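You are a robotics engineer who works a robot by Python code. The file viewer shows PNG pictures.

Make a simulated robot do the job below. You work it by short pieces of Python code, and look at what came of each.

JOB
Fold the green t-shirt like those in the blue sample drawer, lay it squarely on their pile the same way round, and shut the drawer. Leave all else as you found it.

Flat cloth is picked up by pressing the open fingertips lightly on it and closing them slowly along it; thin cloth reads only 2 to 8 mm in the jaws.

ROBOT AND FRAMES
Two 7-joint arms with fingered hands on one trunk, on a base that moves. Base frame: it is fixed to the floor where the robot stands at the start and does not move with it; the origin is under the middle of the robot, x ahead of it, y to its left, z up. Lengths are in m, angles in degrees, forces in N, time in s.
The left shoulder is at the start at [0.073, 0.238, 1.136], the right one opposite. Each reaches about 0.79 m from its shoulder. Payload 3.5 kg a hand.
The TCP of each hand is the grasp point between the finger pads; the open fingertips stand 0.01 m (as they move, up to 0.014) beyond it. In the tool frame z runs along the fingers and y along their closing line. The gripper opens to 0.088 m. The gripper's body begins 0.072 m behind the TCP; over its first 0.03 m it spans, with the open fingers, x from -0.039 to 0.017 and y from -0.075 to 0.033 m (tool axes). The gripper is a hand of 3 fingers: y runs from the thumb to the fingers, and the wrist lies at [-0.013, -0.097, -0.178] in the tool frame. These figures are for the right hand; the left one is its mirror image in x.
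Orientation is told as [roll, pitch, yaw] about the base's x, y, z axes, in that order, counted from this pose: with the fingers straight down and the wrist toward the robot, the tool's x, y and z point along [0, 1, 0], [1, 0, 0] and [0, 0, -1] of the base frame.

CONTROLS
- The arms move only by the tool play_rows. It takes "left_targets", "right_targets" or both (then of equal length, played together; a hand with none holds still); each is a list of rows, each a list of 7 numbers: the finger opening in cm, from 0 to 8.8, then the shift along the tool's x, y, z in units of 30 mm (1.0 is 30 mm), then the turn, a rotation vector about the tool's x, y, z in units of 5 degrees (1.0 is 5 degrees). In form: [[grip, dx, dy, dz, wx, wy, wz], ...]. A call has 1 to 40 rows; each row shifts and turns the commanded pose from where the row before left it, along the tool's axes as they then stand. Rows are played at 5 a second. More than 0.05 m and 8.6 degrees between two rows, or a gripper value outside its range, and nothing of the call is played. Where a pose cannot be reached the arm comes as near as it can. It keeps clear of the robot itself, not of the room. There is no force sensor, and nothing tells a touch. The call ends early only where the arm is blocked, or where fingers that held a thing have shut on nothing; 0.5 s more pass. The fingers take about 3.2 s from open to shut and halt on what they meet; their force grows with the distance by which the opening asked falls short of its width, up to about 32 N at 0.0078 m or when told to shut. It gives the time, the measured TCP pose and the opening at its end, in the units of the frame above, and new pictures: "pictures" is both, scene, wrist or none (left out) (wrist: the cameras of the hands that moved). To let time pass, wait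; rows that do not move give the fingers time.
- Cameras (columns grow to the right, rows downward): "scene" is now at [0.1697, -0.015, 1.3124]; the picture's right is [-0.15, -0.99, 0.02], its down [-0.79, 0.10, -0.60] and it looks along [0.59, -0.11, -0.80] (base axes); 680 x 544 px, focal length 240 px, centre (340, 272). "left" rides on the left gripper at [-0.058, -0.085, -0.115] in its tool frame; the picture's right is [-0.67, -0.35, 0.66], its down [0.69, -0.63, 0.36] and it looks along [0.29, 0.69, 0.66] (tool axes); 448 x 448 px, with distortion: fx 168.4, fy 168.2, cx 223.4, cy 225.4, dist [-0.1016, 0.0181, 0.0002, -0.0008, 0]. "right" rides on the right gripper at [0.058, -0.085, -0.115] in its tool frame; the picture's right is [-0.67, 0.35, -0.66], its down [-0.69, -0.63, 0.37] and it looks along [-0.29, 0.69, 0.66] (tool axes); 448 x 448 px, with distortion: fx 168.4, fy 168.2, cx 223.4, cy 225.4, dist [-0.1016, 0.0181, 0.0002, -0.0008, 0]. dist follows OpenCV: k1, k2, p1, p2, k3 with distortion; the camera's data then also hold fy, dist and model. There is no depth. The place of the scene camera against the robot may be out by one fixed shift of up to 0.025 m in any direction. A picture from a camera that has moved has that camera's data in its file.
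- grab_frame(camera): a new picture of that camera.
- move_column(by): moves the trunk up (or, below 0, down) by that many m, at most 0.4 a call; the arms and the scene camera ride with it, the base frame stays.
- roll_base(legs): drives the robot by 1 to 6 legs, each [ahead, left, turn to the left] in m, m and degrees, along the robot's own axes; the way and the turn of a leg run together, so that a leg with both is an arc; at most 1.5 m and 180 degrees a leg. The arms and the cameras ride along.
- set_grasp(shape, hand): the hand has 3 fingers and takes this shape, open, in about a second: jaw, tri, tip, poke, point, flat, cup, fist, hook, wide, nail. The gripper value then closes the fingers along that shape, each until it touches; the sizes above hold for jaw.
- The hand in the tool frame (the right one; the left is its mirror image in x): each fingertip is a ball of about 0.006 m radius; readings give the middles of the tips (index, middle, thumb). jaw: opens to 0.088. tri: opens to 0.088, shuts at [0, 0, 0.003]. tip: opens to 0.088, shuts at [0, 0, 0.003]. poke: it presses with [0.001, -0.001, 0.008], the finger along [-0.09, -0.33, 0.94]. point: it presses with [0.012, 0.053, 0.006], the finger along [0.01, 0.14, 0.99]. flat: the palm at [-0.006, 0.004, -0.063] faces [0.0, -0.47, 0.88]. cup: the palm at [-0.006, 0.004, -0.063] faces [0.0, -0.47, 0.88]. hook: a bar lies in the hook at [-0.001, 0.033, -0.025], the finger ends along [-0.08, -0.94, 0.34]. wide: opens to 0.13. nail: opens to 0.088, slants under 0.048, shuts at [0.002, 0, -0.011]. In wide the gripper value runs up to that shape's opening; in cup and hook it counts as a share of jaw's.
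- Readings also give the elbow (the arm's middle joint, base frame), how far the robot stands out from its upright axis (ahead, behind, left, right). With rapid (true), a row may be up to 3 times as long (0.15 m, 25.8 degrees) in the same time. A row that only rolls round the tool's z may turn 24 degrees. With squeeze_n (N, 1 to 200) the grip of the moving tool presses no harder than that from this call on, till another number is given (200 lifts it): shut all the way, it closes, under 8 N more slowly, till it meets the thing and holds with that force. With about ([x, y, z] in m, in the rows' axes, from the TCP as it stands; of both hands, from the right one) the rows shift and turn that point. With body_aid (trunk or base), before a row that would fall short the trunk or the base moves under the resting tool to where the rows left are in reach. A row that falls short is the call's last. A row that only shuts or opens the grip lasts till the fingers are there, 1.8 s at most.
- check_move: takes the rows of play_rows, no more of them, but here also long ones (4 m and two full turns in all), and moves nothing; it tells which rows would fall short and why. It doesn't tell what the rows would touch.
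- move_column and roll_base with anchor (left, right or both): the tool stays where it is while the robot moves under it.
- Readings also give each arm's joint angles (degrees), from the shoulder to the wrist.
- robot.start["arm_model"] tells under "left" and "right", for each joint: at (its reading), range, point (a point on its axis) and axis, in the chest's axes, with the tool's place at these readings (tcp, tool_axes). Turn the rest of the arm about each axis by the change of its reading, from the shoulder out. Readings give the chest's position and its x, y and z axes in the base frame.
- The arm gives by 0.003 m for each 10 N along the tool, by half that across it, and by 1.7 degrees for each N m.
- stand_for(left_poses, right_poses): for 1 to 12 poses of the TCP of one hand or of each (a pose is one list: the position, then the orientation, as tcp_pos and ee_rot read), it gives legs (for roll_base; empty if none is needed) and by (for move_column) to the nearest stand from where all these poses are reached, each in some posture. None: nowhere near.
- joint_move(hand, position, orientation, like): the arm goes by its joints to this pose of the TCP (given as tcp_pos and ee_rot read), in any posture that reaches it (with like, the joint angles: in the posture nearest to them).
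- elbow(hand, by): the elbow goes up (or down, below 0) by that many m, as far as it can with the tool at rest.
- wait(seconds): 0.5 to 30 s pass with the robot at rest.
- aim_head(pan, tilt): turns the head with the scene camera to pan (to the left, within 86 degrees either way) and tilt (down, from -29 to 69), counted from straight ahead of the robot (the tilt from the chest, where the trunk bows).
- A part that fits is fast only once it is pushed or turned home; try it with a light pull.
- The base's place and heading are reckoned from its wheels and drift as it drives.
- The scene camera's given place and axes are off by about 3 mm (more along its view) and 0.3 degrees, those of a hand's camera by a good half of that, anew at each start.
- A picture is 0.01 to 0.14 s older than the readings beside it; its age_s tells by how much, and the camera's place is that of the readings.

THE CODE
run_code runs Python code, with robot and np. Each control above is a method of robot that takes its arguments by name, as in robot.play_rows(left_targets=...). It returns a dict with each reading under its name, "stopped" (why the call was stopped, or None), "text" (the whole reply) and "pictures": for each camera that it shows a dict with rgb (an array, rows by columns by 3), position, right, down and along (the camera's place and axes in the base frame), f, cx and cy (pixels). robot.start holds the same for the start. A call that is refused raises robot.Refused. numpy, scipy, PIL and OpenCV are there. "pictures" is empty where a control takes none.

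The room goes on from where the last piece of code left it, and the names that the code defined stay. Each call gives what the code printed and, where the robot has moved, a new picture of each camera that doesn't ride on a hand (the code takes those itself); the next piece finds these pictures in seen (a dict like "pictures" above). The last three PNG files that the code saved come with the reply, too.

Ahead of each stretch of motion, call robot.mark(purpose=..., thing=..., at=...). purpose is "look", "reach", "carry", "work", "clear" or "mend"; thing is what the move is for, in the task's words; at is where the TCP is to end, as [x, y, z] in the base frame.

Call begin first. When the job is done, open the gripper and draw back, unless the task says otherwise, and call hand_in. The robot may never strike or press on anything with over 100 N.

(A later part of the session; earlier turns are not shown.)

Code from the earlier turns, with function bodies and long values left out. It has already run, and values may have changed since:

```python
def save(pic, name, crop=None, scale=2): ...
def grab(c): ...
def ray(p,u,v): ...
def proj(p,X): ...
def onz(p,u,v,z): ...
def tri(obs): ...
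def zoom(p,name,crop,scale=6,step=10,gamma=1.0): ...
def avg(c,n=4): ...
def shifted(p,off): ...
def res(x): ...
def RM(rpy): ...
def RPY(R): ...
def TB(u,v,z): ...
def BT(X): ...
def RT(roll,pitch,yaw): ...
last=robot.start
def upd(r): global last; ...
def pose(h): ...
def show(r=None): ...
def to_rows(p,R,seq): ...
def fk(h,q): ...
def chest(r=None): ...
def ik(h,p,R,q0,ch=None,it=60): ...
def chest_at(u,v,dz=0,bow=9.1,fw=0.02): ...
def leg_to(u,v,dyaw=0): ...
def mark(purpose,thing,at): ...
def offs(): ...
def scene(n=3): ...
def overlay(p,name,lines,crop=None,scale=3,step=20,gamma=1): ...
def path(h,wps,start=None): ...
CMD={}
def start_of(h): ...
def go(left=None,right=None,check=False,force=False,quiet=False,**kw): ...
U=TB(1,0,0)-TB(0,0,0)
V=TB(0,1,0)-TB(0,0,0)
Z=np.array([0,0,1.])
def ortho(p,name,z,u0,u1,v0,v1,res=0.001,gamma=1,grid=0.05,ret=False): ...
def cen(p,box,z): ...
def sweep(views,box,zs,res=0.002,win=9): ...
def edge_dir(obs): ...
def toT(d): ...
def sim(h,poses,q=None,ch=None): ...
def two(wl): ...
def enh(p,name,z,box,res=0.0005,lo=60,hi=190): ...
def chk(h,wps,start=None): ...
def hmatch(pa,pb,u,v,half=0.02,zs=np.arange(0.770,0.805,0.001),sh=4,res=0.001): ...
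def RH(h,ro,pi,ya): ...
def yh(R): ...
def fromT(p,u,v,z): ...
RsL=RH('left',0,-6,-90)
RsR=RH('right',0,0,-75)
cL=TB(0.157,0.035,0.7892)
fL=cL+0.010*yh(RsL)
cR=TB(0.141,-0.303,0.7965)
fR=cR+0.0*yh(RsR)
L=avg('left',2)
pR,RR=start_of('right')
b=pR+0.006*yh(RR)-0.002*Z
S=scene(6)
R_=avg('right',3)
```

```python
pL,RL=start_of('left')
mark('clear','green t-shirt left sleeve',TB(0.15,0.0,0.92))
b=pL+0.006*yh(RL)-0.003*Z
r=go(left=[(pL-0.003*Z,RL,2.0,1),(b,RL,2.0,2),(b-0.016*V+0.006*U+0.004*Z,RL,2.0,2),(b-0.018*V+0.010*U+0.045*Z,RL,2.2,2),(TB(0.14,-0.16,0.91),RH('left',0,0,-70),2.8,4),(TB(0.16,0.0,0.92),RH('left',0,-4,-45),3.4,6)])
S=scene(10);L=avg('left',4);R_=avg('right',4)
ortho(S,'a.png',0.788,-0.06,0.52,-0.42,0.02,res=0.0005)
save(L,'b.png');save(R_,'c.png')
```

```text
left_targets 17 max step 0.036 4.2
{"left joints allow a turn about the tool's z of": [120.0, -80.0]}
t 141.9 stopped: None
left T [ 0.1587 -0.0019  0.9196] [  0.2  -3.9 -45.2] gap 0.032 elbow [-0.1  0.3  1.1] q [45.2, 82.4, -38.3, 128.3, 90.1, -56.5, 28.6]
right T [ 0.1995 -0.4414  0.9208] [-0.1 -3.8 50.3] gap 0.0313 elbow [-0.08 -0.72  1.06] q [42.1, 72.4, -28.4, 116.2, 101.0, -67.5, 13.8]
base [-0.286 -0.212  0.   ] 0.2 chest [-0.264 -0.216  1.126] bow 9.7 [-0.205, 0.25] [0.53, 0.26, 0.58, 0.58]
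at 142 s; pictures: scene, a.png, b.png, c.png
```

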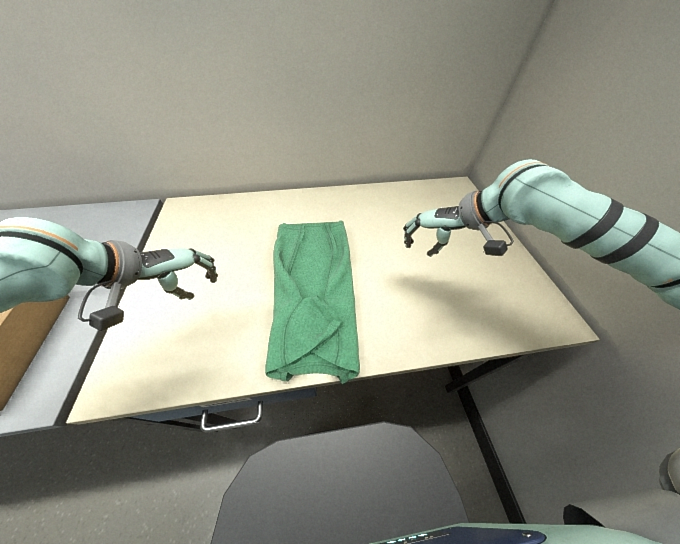

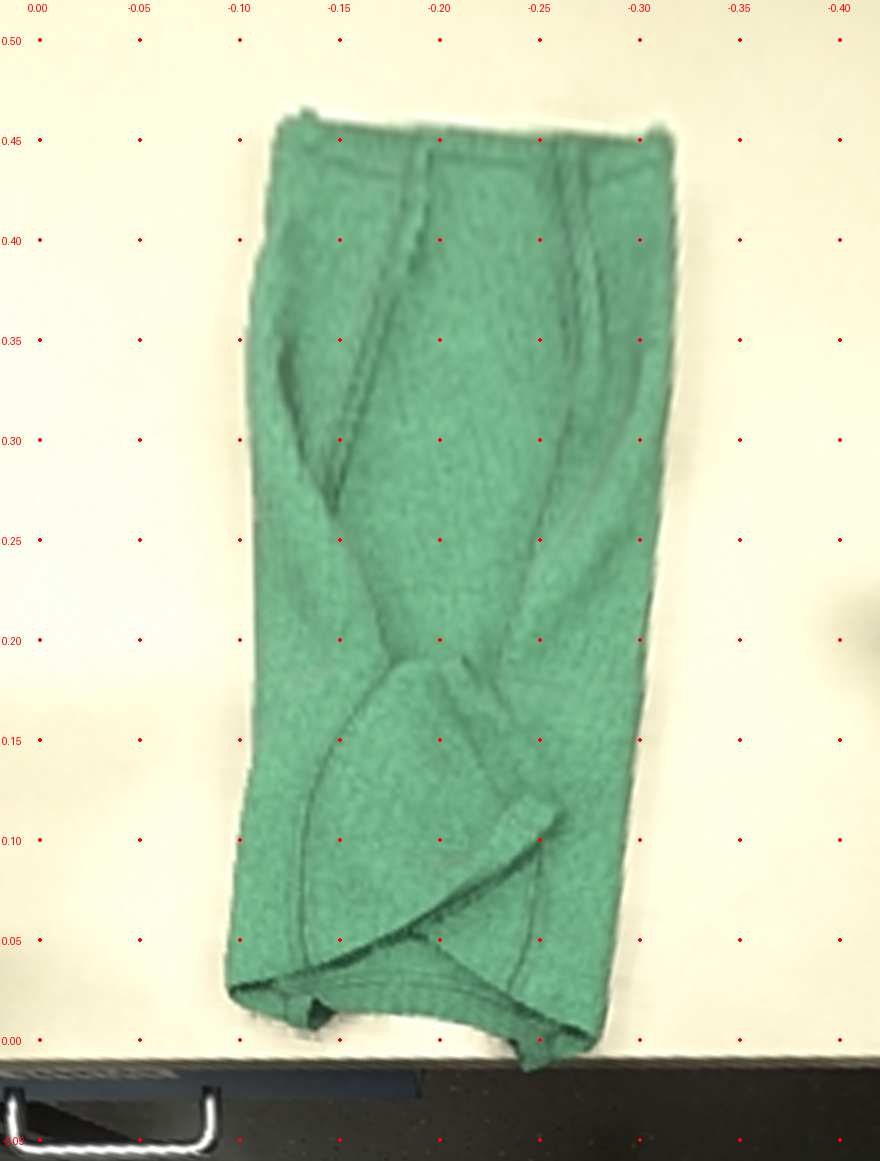

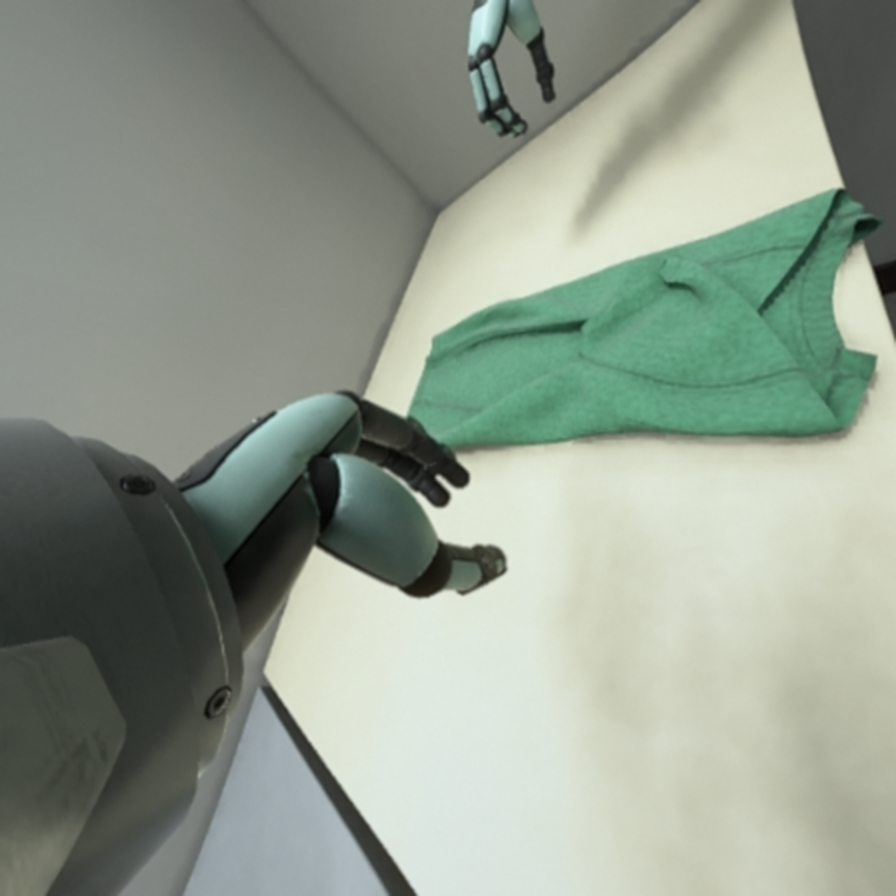

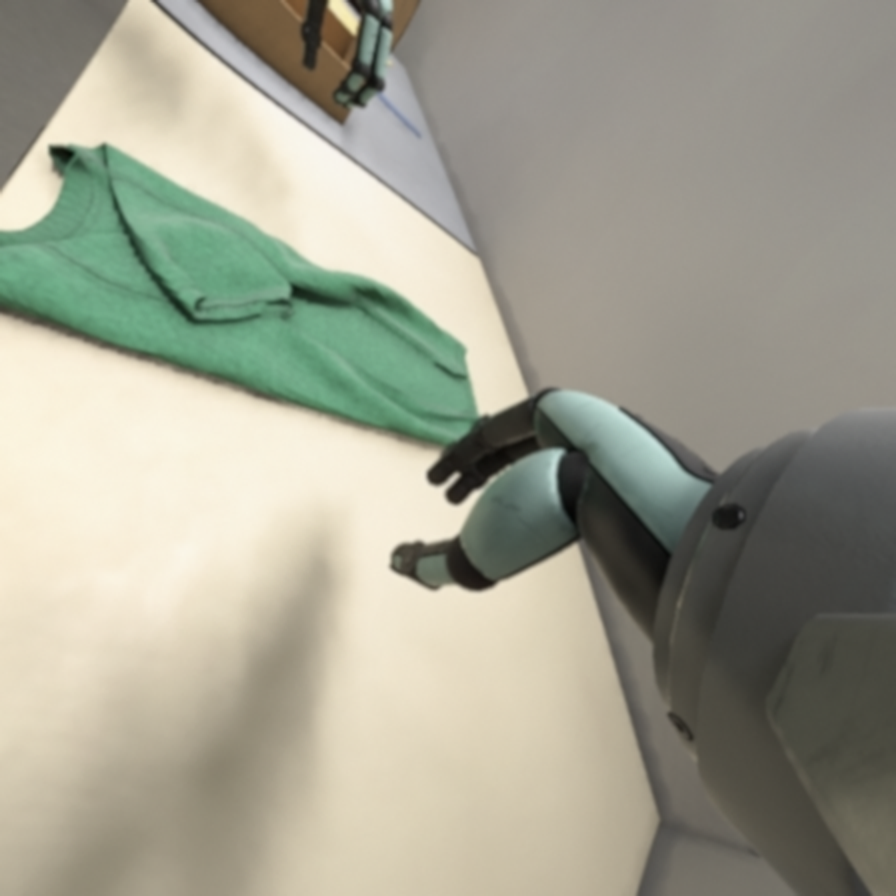

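```python
L=avg('left',10);R_=avg('right',10)
zoom(R_,'c.png',(120,115,250,235),8,step=10,gamma=1.1);zoom(L,'b.png',(195,120,325,235),8,step=10,gamma=1.1)
enh(S,'a.png',0.79,(0.15,0.48,-0.34,-0.08),res=0.0003)
def onv(p,a,b,v):
    o,d=ray(p,a,b);o=BT(o);d=toT(d);return o+d*(v-o[1])/d[1]
print([onv(R_,a,b,-0.122).round(3) for a,b in [(170,136),(188,140),(205,152),(232,174),(130,113)]])
print([onv(L,a,b,-0.30).round(3) for a,b in [(218,168),(250,151),(270,146),(310,132)]])
```

```text
[array([ 0.238, -0.122,  0.802]), array([ 0.279, -0.122,  0.815]), array([ 0.337, -0.122,  0.808]), array([ 0.467, -0.122,  0.785]), array([ 0.147, -0.122,  0.807])]
[array([ 0.426, -0.3  ,  0.798]), array([ 0.296, -0.3  ,  0.805]), array([ 0.245, -0.3  ,  0.795]), array([ 0.154, -0.3  ,  0.789])]
at 142 s; pictures: c.png, b.png, a.png
```

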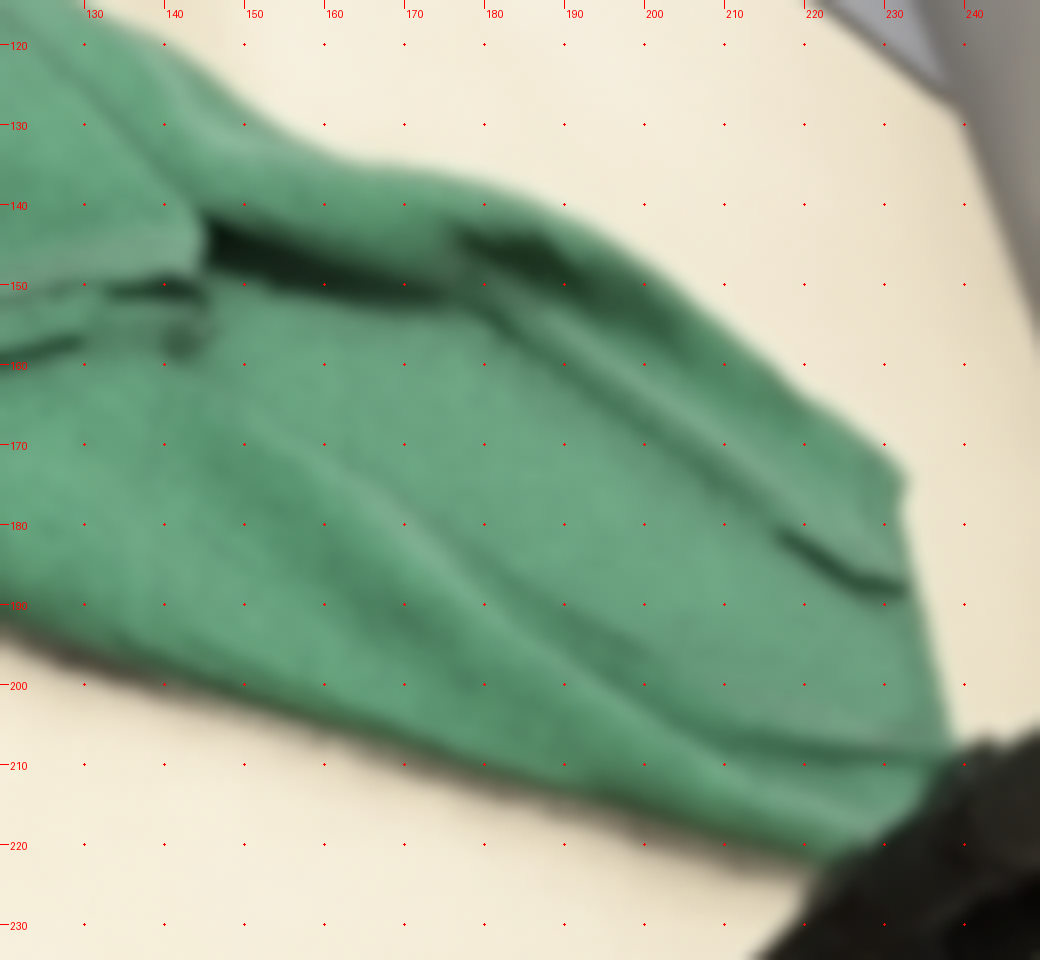

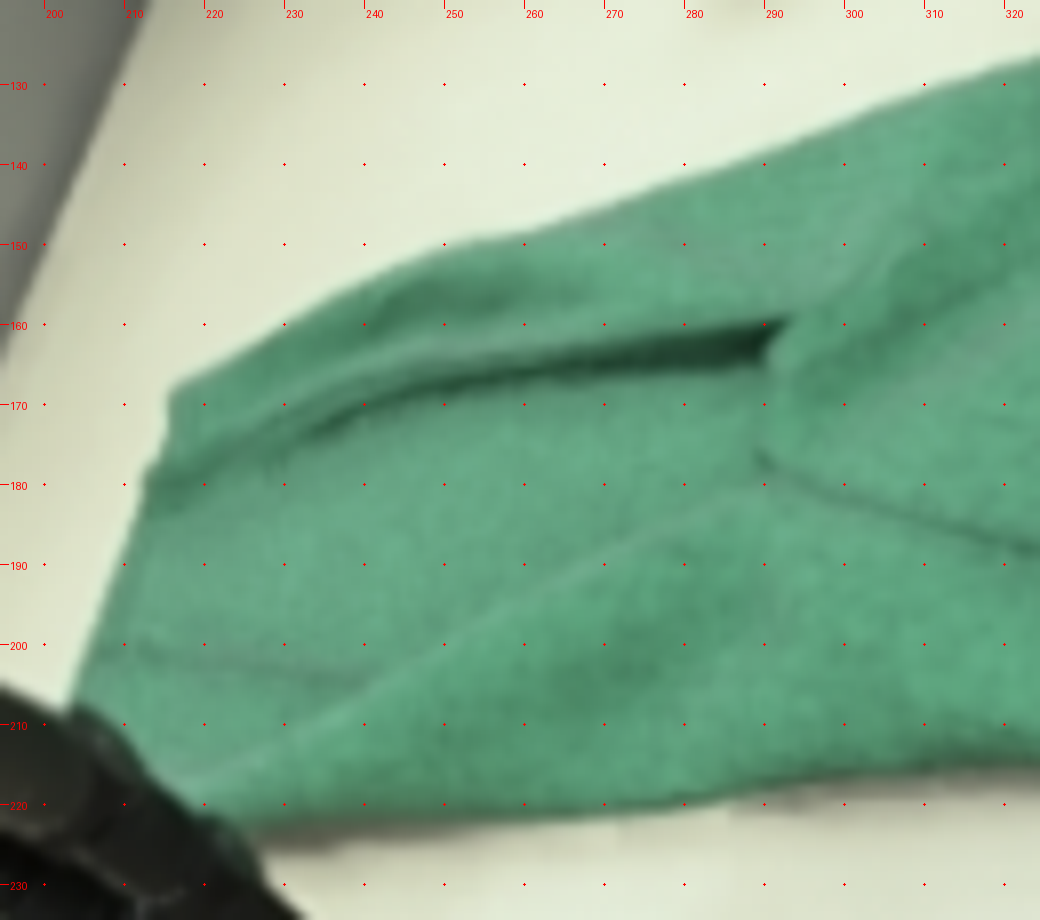

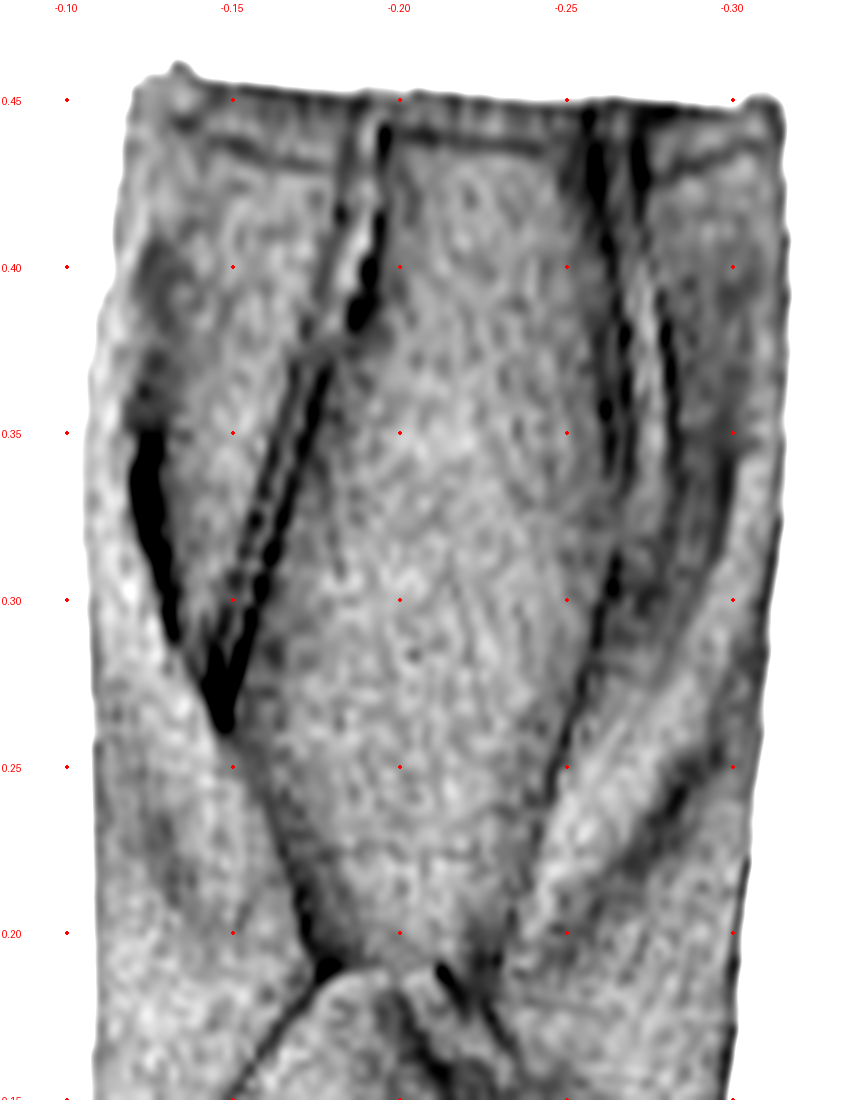

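```python
Ra=RH('left',0,0,-60);Rb=RH('right',0,-20,-15)
a=TB(0.054,-0.113,0.7905);b=TB(0.432,-0.148,0.7905)
mark('reach','green t-shirt left side',a)
r=go(left=[(TB(0.075,-0.09,0.86),Ra,0.6,8),(a+0.025*Z,Ra,0,4),(a,Ra,0,3)],right=[(TB(0.38,-0.22,0.88),Rb,0.6,8),(b+0.025*Z,Rb,0,4),(b,Rb,0,3)])
if r:
    mark('work','green t-shirt left side',a-0.03*U)
    r=go(left=[(a-0.03*U+0.002*V,Ra,0,5)],right=[(b+0.004*U,Rb,0,5)])
    S=scene(6);L=avg('left',3);R_=avg('right',3)
    ortho(S,'a.png',0.788,-0.06,0.52,-0.42,0.02,res=0.0006)
    save(L,'b.png');save(R_,'c.png')
```

```text
left_targets 15 max step 0.021 1.9
right_targets 15 max step 0.043 4.8
{"left joints allow a turn about the tool's z of": [270.0, -110.0], "right joints allow a turn about the tool's z of": [0.0, 0.0]}
t 145.5 stopped: None
left T [ 0.0521 -0.1137  0.7899] [  0.2  -0.1 -59.9] gap 0.0 elbow [-0.08  0.25  0.98] q [37.4, 57.9, -56.0, 135.2, 59.2, -67.1, 38.3]
right T [ 0.4331 -0.1471  0.7915] [ -0.2 -19.9  15.1] gap 0.0 elbow [ 0.05 -0.33  1.02] q [80.6, -4.8, -53.4, 15.0, 22.6, -27.7, 57.6]
base [-0.286 -0.212  0.   ] 0.2 chest [-0.264 -0.215  1.126] bow 9.7 [-0.205, 0.25] [0.75, 0.26, 0.53, 0.31]
left_targets 5 max step 0.006 0.0
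right_targets 5 max step 0.001 0.0
right hand would fall short: row 4 (row 4: the arm is stretched; short by 0.003 m and 0.0 degrees; the last pose is in reach with the trunk moved by -0.1 m; with body_aid the robot looks for a place from which the rows are in reach)
left fingertips at the last pose, as now bent (base frame): [[0.716, -0.09, 0.789], [0.731, -0.089, 0.788], [0.725, -0.1, 0.792]]
right fingertips at the last pose, as now bent (base frame): [[1.12, -0.195, 0.788], [1.124, -0.207, 0.789], [1.124, -0.2, 0.791]]
NOT PLAYED
at 146 s; pictures: scene, a.png, b.png, c.png
```

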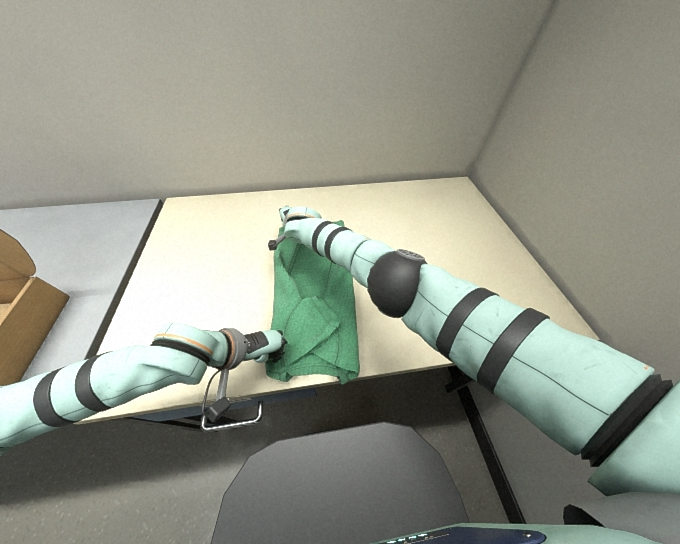

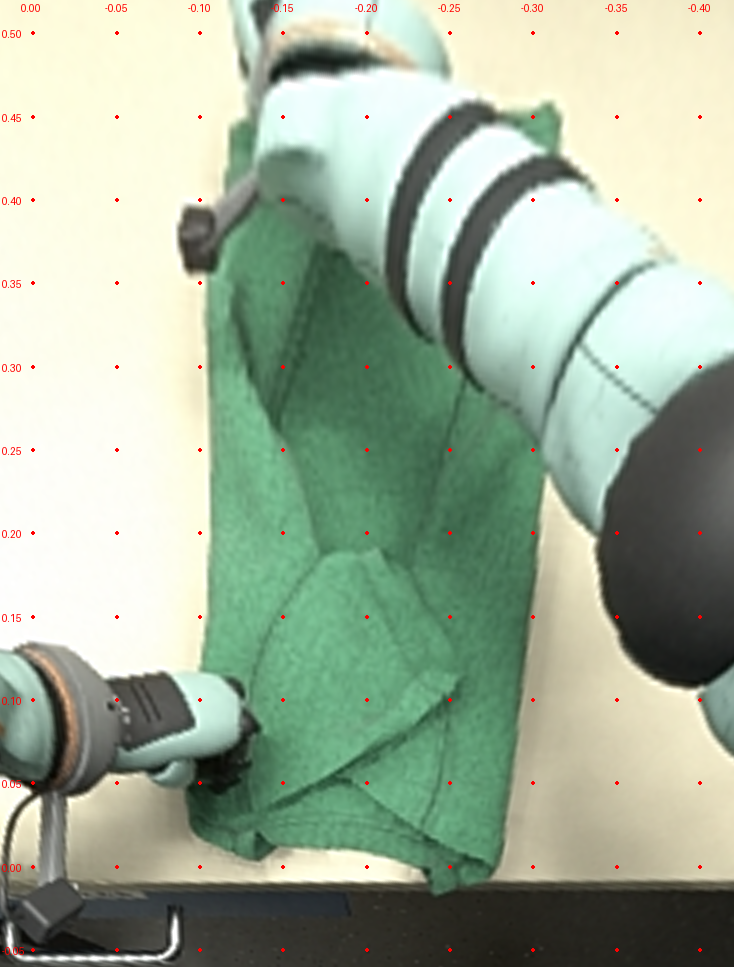

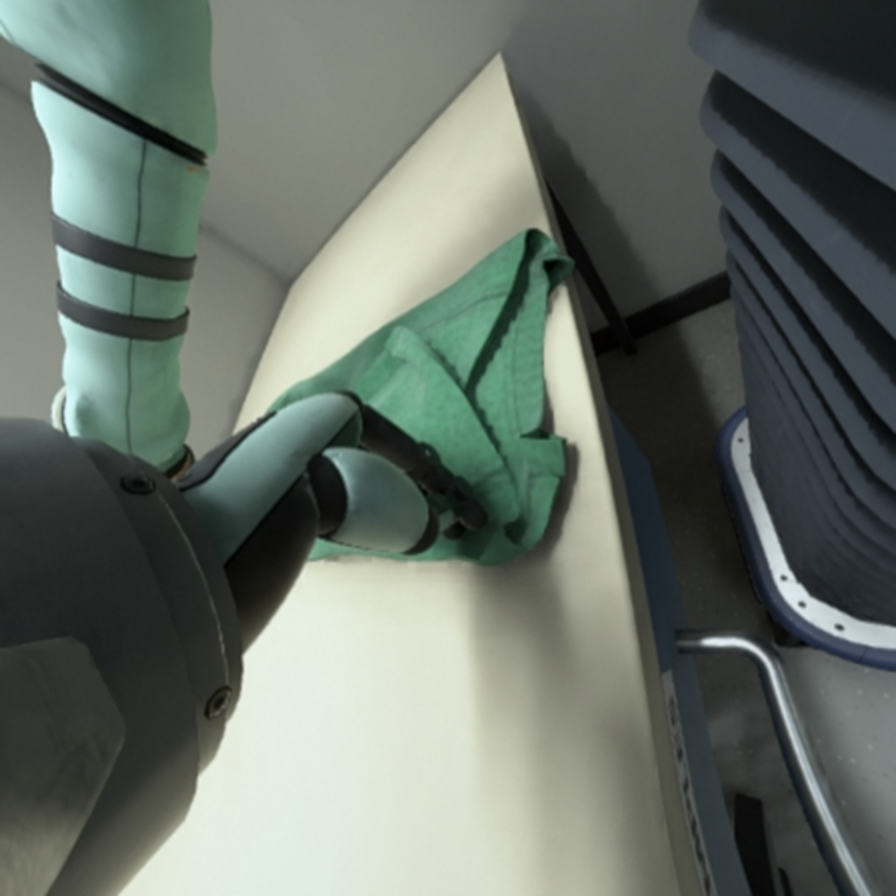

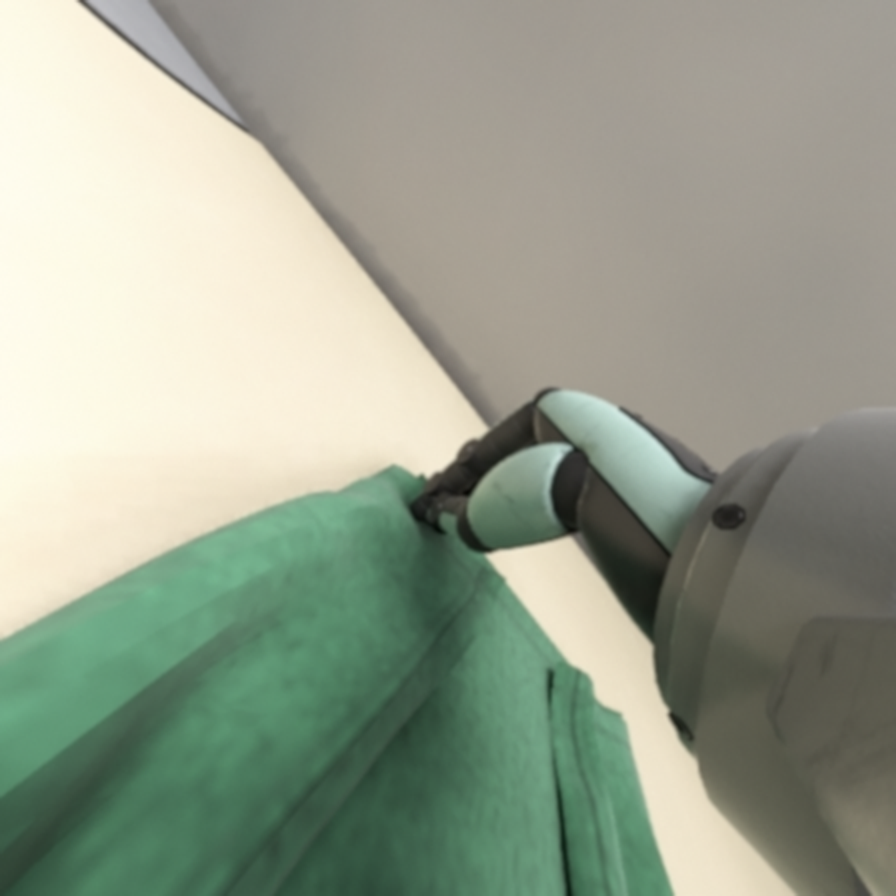

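```python
a2=a-0.002*Z;b2=b-0.003*Z-0.002*U
r=go(left=[(a2,Ra,0,1),(a2-0.03*U+0.002*V,Ra,0,5)],right=[(b2,Rb,0,1),(b2,Rb,0,5)])
if r:
    S=scene(6);L=avg('left',3);R_=avg('right',3)
    ortho(S,'a.png',0.788,-0.06,0.52,-0.42,0.02,res=0.0006)
    save(L,'b.png');save(R_,'c.png')
```

```text
left_targets 6 max step 0.01 0.0
right_targets 6 max step 0.004 0.0
{"left joints allow a turn about the tool's z of": [280.0, -100.0], "right joints allow a turn about the tool's z of": [0.0, 0.0]}
t 147.3 stopped: None
left T [ 0.022  -0.1118  0.7896] [  0.3  -0.2 -60. ] gap 0.0 elbow [-0.09  0.25  0.97] q [33.5, 58.8, -56.5, 140.1, 54.9, -69.0, 41.3]
right T [ 0.4307 -0.1473  0.7911] [ -0.2 -20.1  15.1] gap 0.0 elbow [ 0.05 -0.34  1.02] q [79.2, -3.6, -53.4, 18.6, 21.1, -29.7, 59.6]
base [-0.286 -0.212  0.   ] 0.2 chest [-0.265 -0.215  1.126] bow 9.6 [-0.205, 0.25] [0.75, 0.26, 0.54, 0.31]
at 149 s; pictures: scene, a.png, b.png, c.png
```

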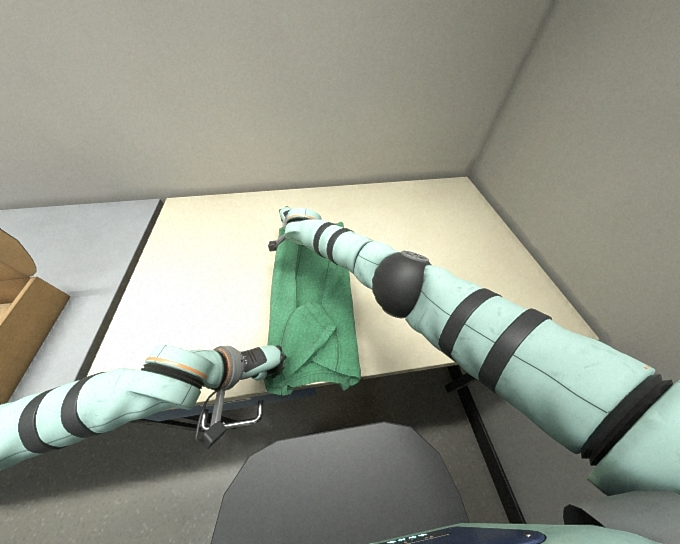

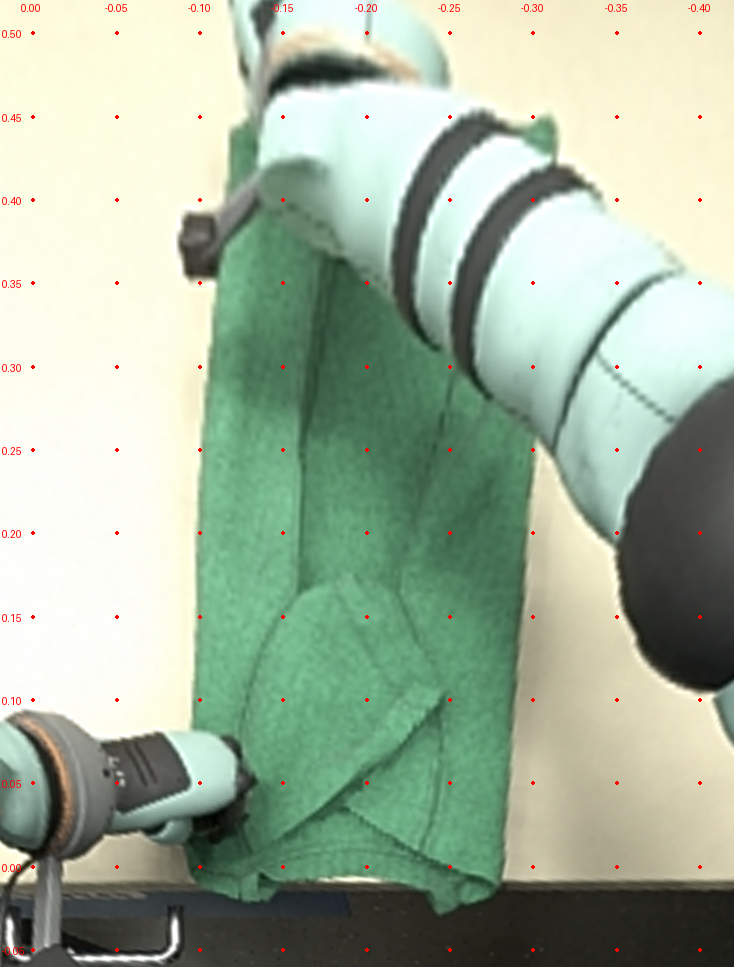

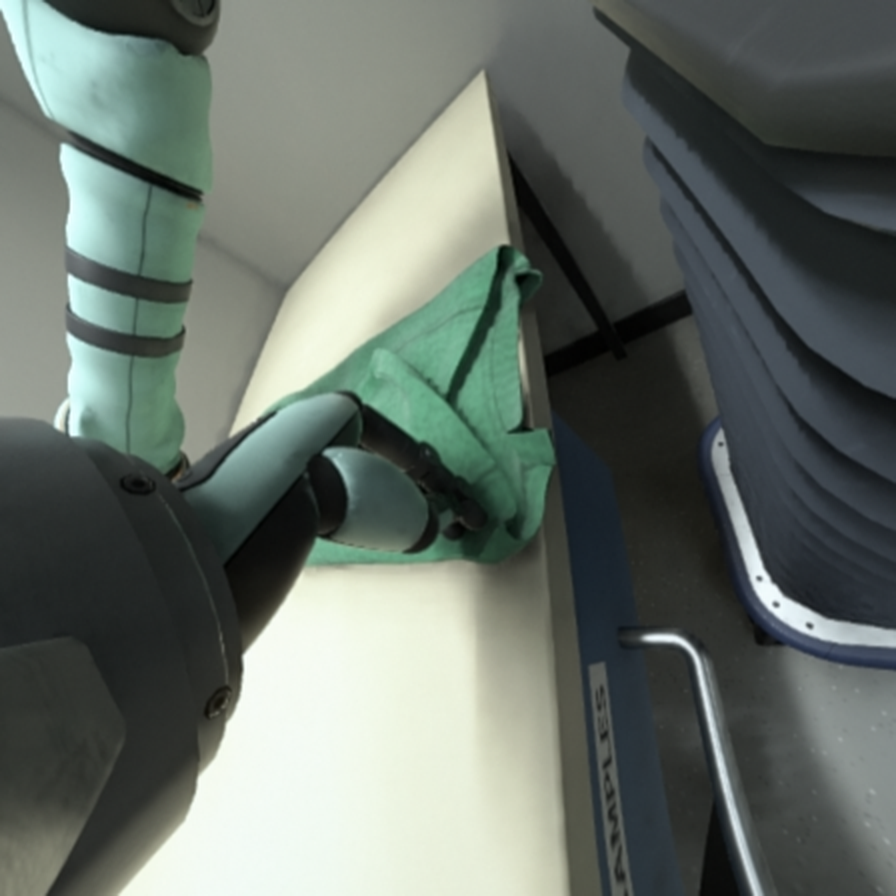

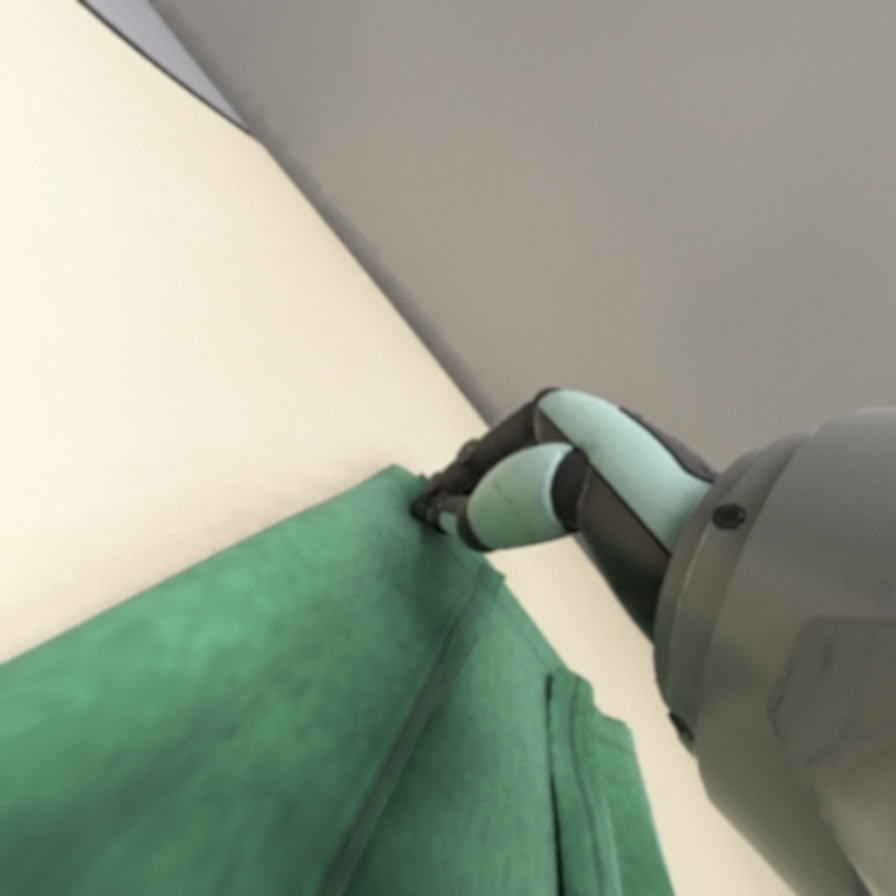

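```python
pL,RL=start_of('left');pR,RR=start_of('right')
mark('reach','green t-shirt hem',TB(0.36,-0.08,0.89))
r=go(left=[(pL+0.035*Z+0.004*U,RL,0,3),(TB(0.15,-0.06,0.89),RH('left',0,0,-35),1.5,5),(TB(0.34,-0.07,0.89),RH('left',0,0,-10),3.4,6)],
     right=[(pR+0.035*Z-0.01*U,RR,0,3),(TB(0.37,-0.27,0.88),RH('right',0,-8,-12),1.5,5),(TB(0.34,-0.35,0.89),RH('right',0,0,-10),3.4,6)])
if r:
    S=scene(10);L=avg('left',6);R_=avg('right',6)
    ortho(S,'a.png',0.788,-0.06,0.52,-0.42,0.02,res=0.0005)
    save(L,'b.png');save(R_,'c.png')
```

```text
left_targets 14 max step 0.036 5.0
right_targets 14 max step 0.037 2.5
{"left joints allow a turn about the tool's z of": [100.0, -110.0], "right joints allow a turn about the tool's z of": [110.0, -90.0]}
t 152.3 stopped: None
left T [ 0.338  -0.0716  0.8898] [  0.3   0.1 -10.3] gap 0.0328 elbow [0.03 0.14 1.  ] q [60.7, 37.5, -36.0, 89.3, 66.2, -93.3, 63.5]
right T [ 0.339  -0.3508  0.8909] [-0.1  0.1 10. ] gap 0.0317 elbow [ 0.04 -0.58  1.02] q [64.4, 40.7, -42.9, 89.3, 68.1, -89.3, 67.2]
base [-0.286 -0.212  0.   ] 0.2 chest [-0.262 -0.216  1.126] bow 9.7 [-0.205, 0.25] [0.68, 0.26, 0.44, 0.44]
at 152 s; pictures: scene, a.png, b.png, c.png
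```

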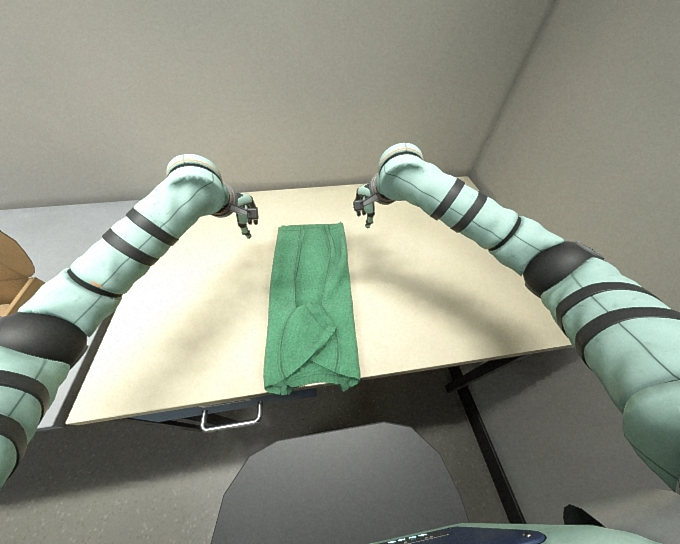

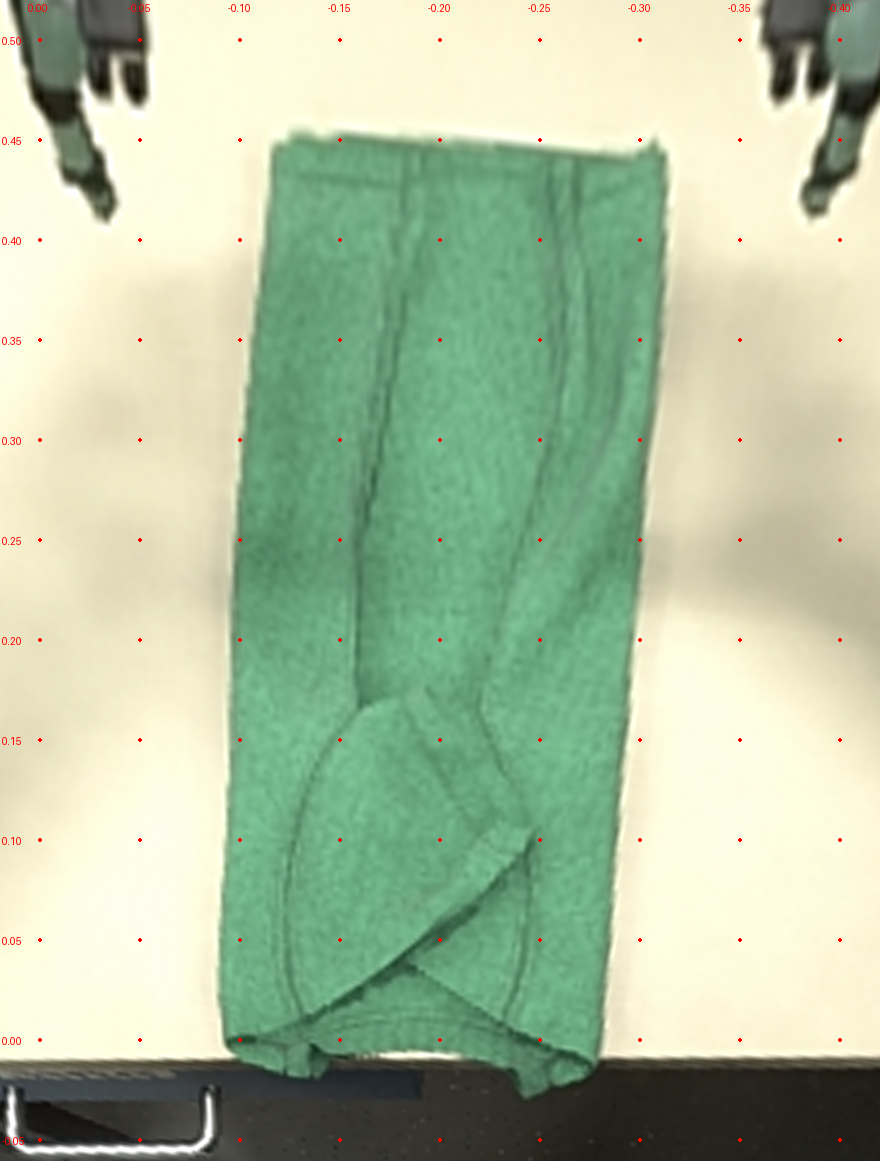

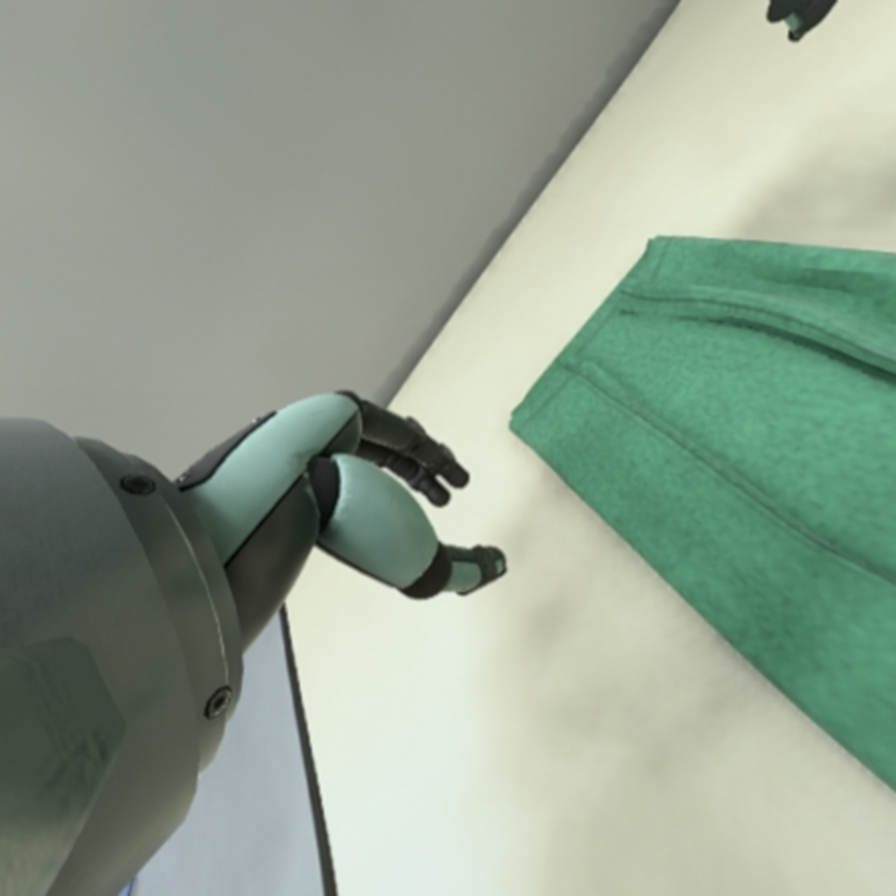

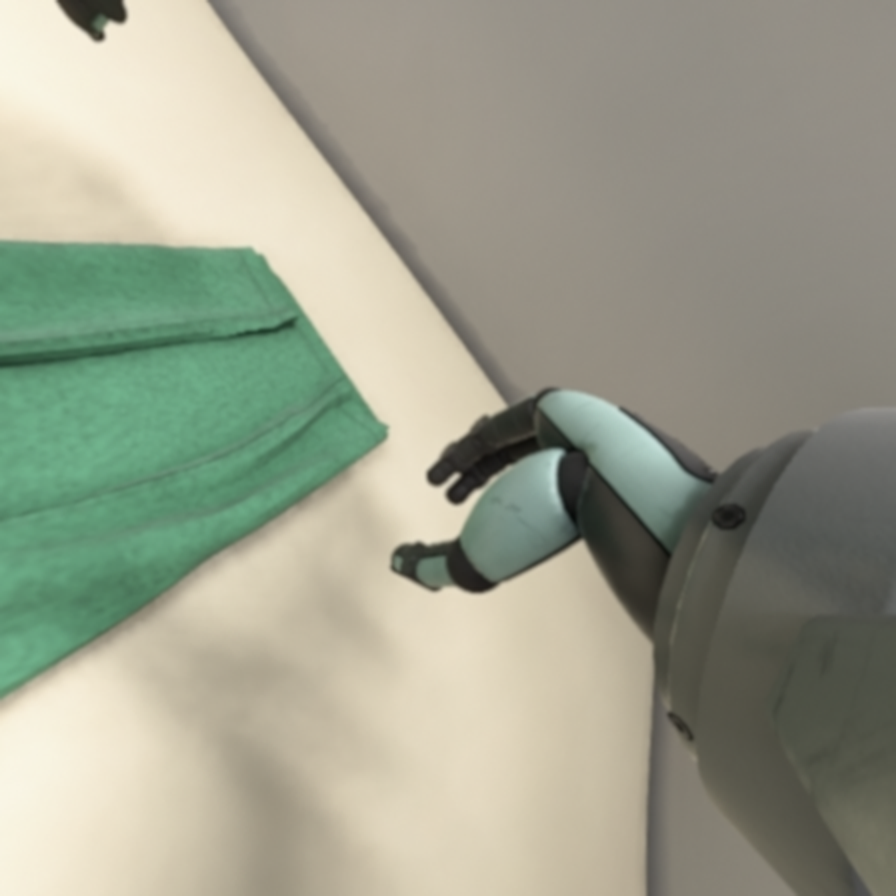

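```python
RmL=RH('left',0,0,-20);RmR=RH('right',0,0,-20)
EL=TB(0.449,-0.152,0.7892);ER=TB(0.441,-0.278,0.7895)
cL=EL-0.011*yh(RmL);cR=ER-0.011*yh(RmR);fL=cL-0.011*yh(RmL);fR=cR-0.011*yh(RmR)
mark('reach','green t-shirt hem',cL)
r=upd(robot.move_column(by=-0.06));CMD.clear();show()
r=go(left=[(cL+0.035*Z-0.01*U,RmL,3.4,6),(cL,RmL,3.4,3),(fL,RmL,0,7),(fL,RmL,0,2)],
     right=[(cR+0.035*Z-0.01*U,RmR,3.4,6),(cR,RmR,3.4,3),(fR,RmR,0,7),(fR,RmR,0,2)])
if r:
    print(last['left_fingertips'],last['right_fingertips'])
    mark('work','green t-shirt hem',TB(0.33,-0.14,0.92))
    r=go(left=[(fL+0.05*Z-0.02*U,RmL,0,4)],right=[(fR+0.05*Z-0.02*U,RmR,0,4)])
    L=avg('left',2);R_=avg('right',2)
    save(L,'b.png');save(R_,'c.png')
```

```text
t 153.6 stopped: None
left T [ 0.3381 -0.0722  0.8317] [  0.3  -0.3 -10.3] gap 0.0328 elbow [0.05 0.15 0.92] q [62.0, 39.7, -32.3, 97.6, 67.6, -99.7, 68.3]
right T [ 0.3389 -0.3506  0.8317] [-0.1  0.  10. ] gap 0.0317 elbow [ 0.06 -0.59  0.94] q [65.6, 42.8, -38.5, 97.3, 69.4, -96.4, 71.8]
base [-0.286 -0.212  0.   ] 0.2 chest [-0.237 -0.216  1.061] bow 14.7 [-0.145, 0.31] [0.68, 0.26, 0.44, 0.45]
left_targets 18 max step 0.03 1.6
right_targets 18 max step 0.027 1.7
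{"left joints allow a turn about the tool's z of": [40.0, -70.0], "right joints allow a turn about the tool's z of": [70.0, -50.0]}
t 158.6 stopped: None
left T [ 0.4295 -0.1441  0.7895] [ -0.2   0.  -19.8] gap 0.0061 elbow [0.1  0.05 0.94] q [75.4, 23.1, -36.6, 58.0, 61.1, -75.2, 38.8]
right T [ 0.4208 -0.2847  0.7908] [ 0.1 -0.1 20.1] gap 0.0047 elbow [ 0.1  -0.49  0.95] q [75.5, 26.4, -41.6, 62.4, 63.8, -74.8, 42.9]
base [-0.286 -0.212  0.   ] 0.2 chest [-0.237 -0.216  1.061] bow 14.7 [-0.145, 0.31] [0.76, 0.26, 0.34, 0.36]
[[-0.0054, 0.0105, 0.0027], [0.0063, 0.0086, 0.0024], [-0.0023, -0.0011, -0.0004]] [[0.005, 0.0084, 0.0024], [-0.0094, 0.0072, 0.0024], [0.0019, -0.0032, 0.0006]]
left_targets 4 max step 0.013 0.0
right_targets 4 max step 0.013 0.0
{"left joints allow a turn about the tool's z of": [60.0, -80.0], "right joints allow a turn about the tool's z of": [80.0, -60.0]}
t 160.0 stopped: None
left T [ 0.409  -0.1438  0.8367] [ -0.2   0.2 -19.7] gap 0.0058 elbow [0.1  0.07 0.95] q [75.3, 26.8, -34.6, 70.0, 65.7, -87.1, 47.5]
right T [ 0.4011 -0.2862  0.8385] [ 0.   0.1 20.1] gap 0.0 elbow [ 0.1  -0.51  0.96] q [76.2, 30.4, -39.7, 73.4, 68.6, -85.8, 51.0]
base [-0.286 -0.212  0.   ] 0.2 chest [-0.236 -0.216  1.061] bow 14.8 [-0.145, 0.31] [0.74, 0.26, 0.36, 0.38]
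at 160 s; pictures: scene, b.png, c.png
```

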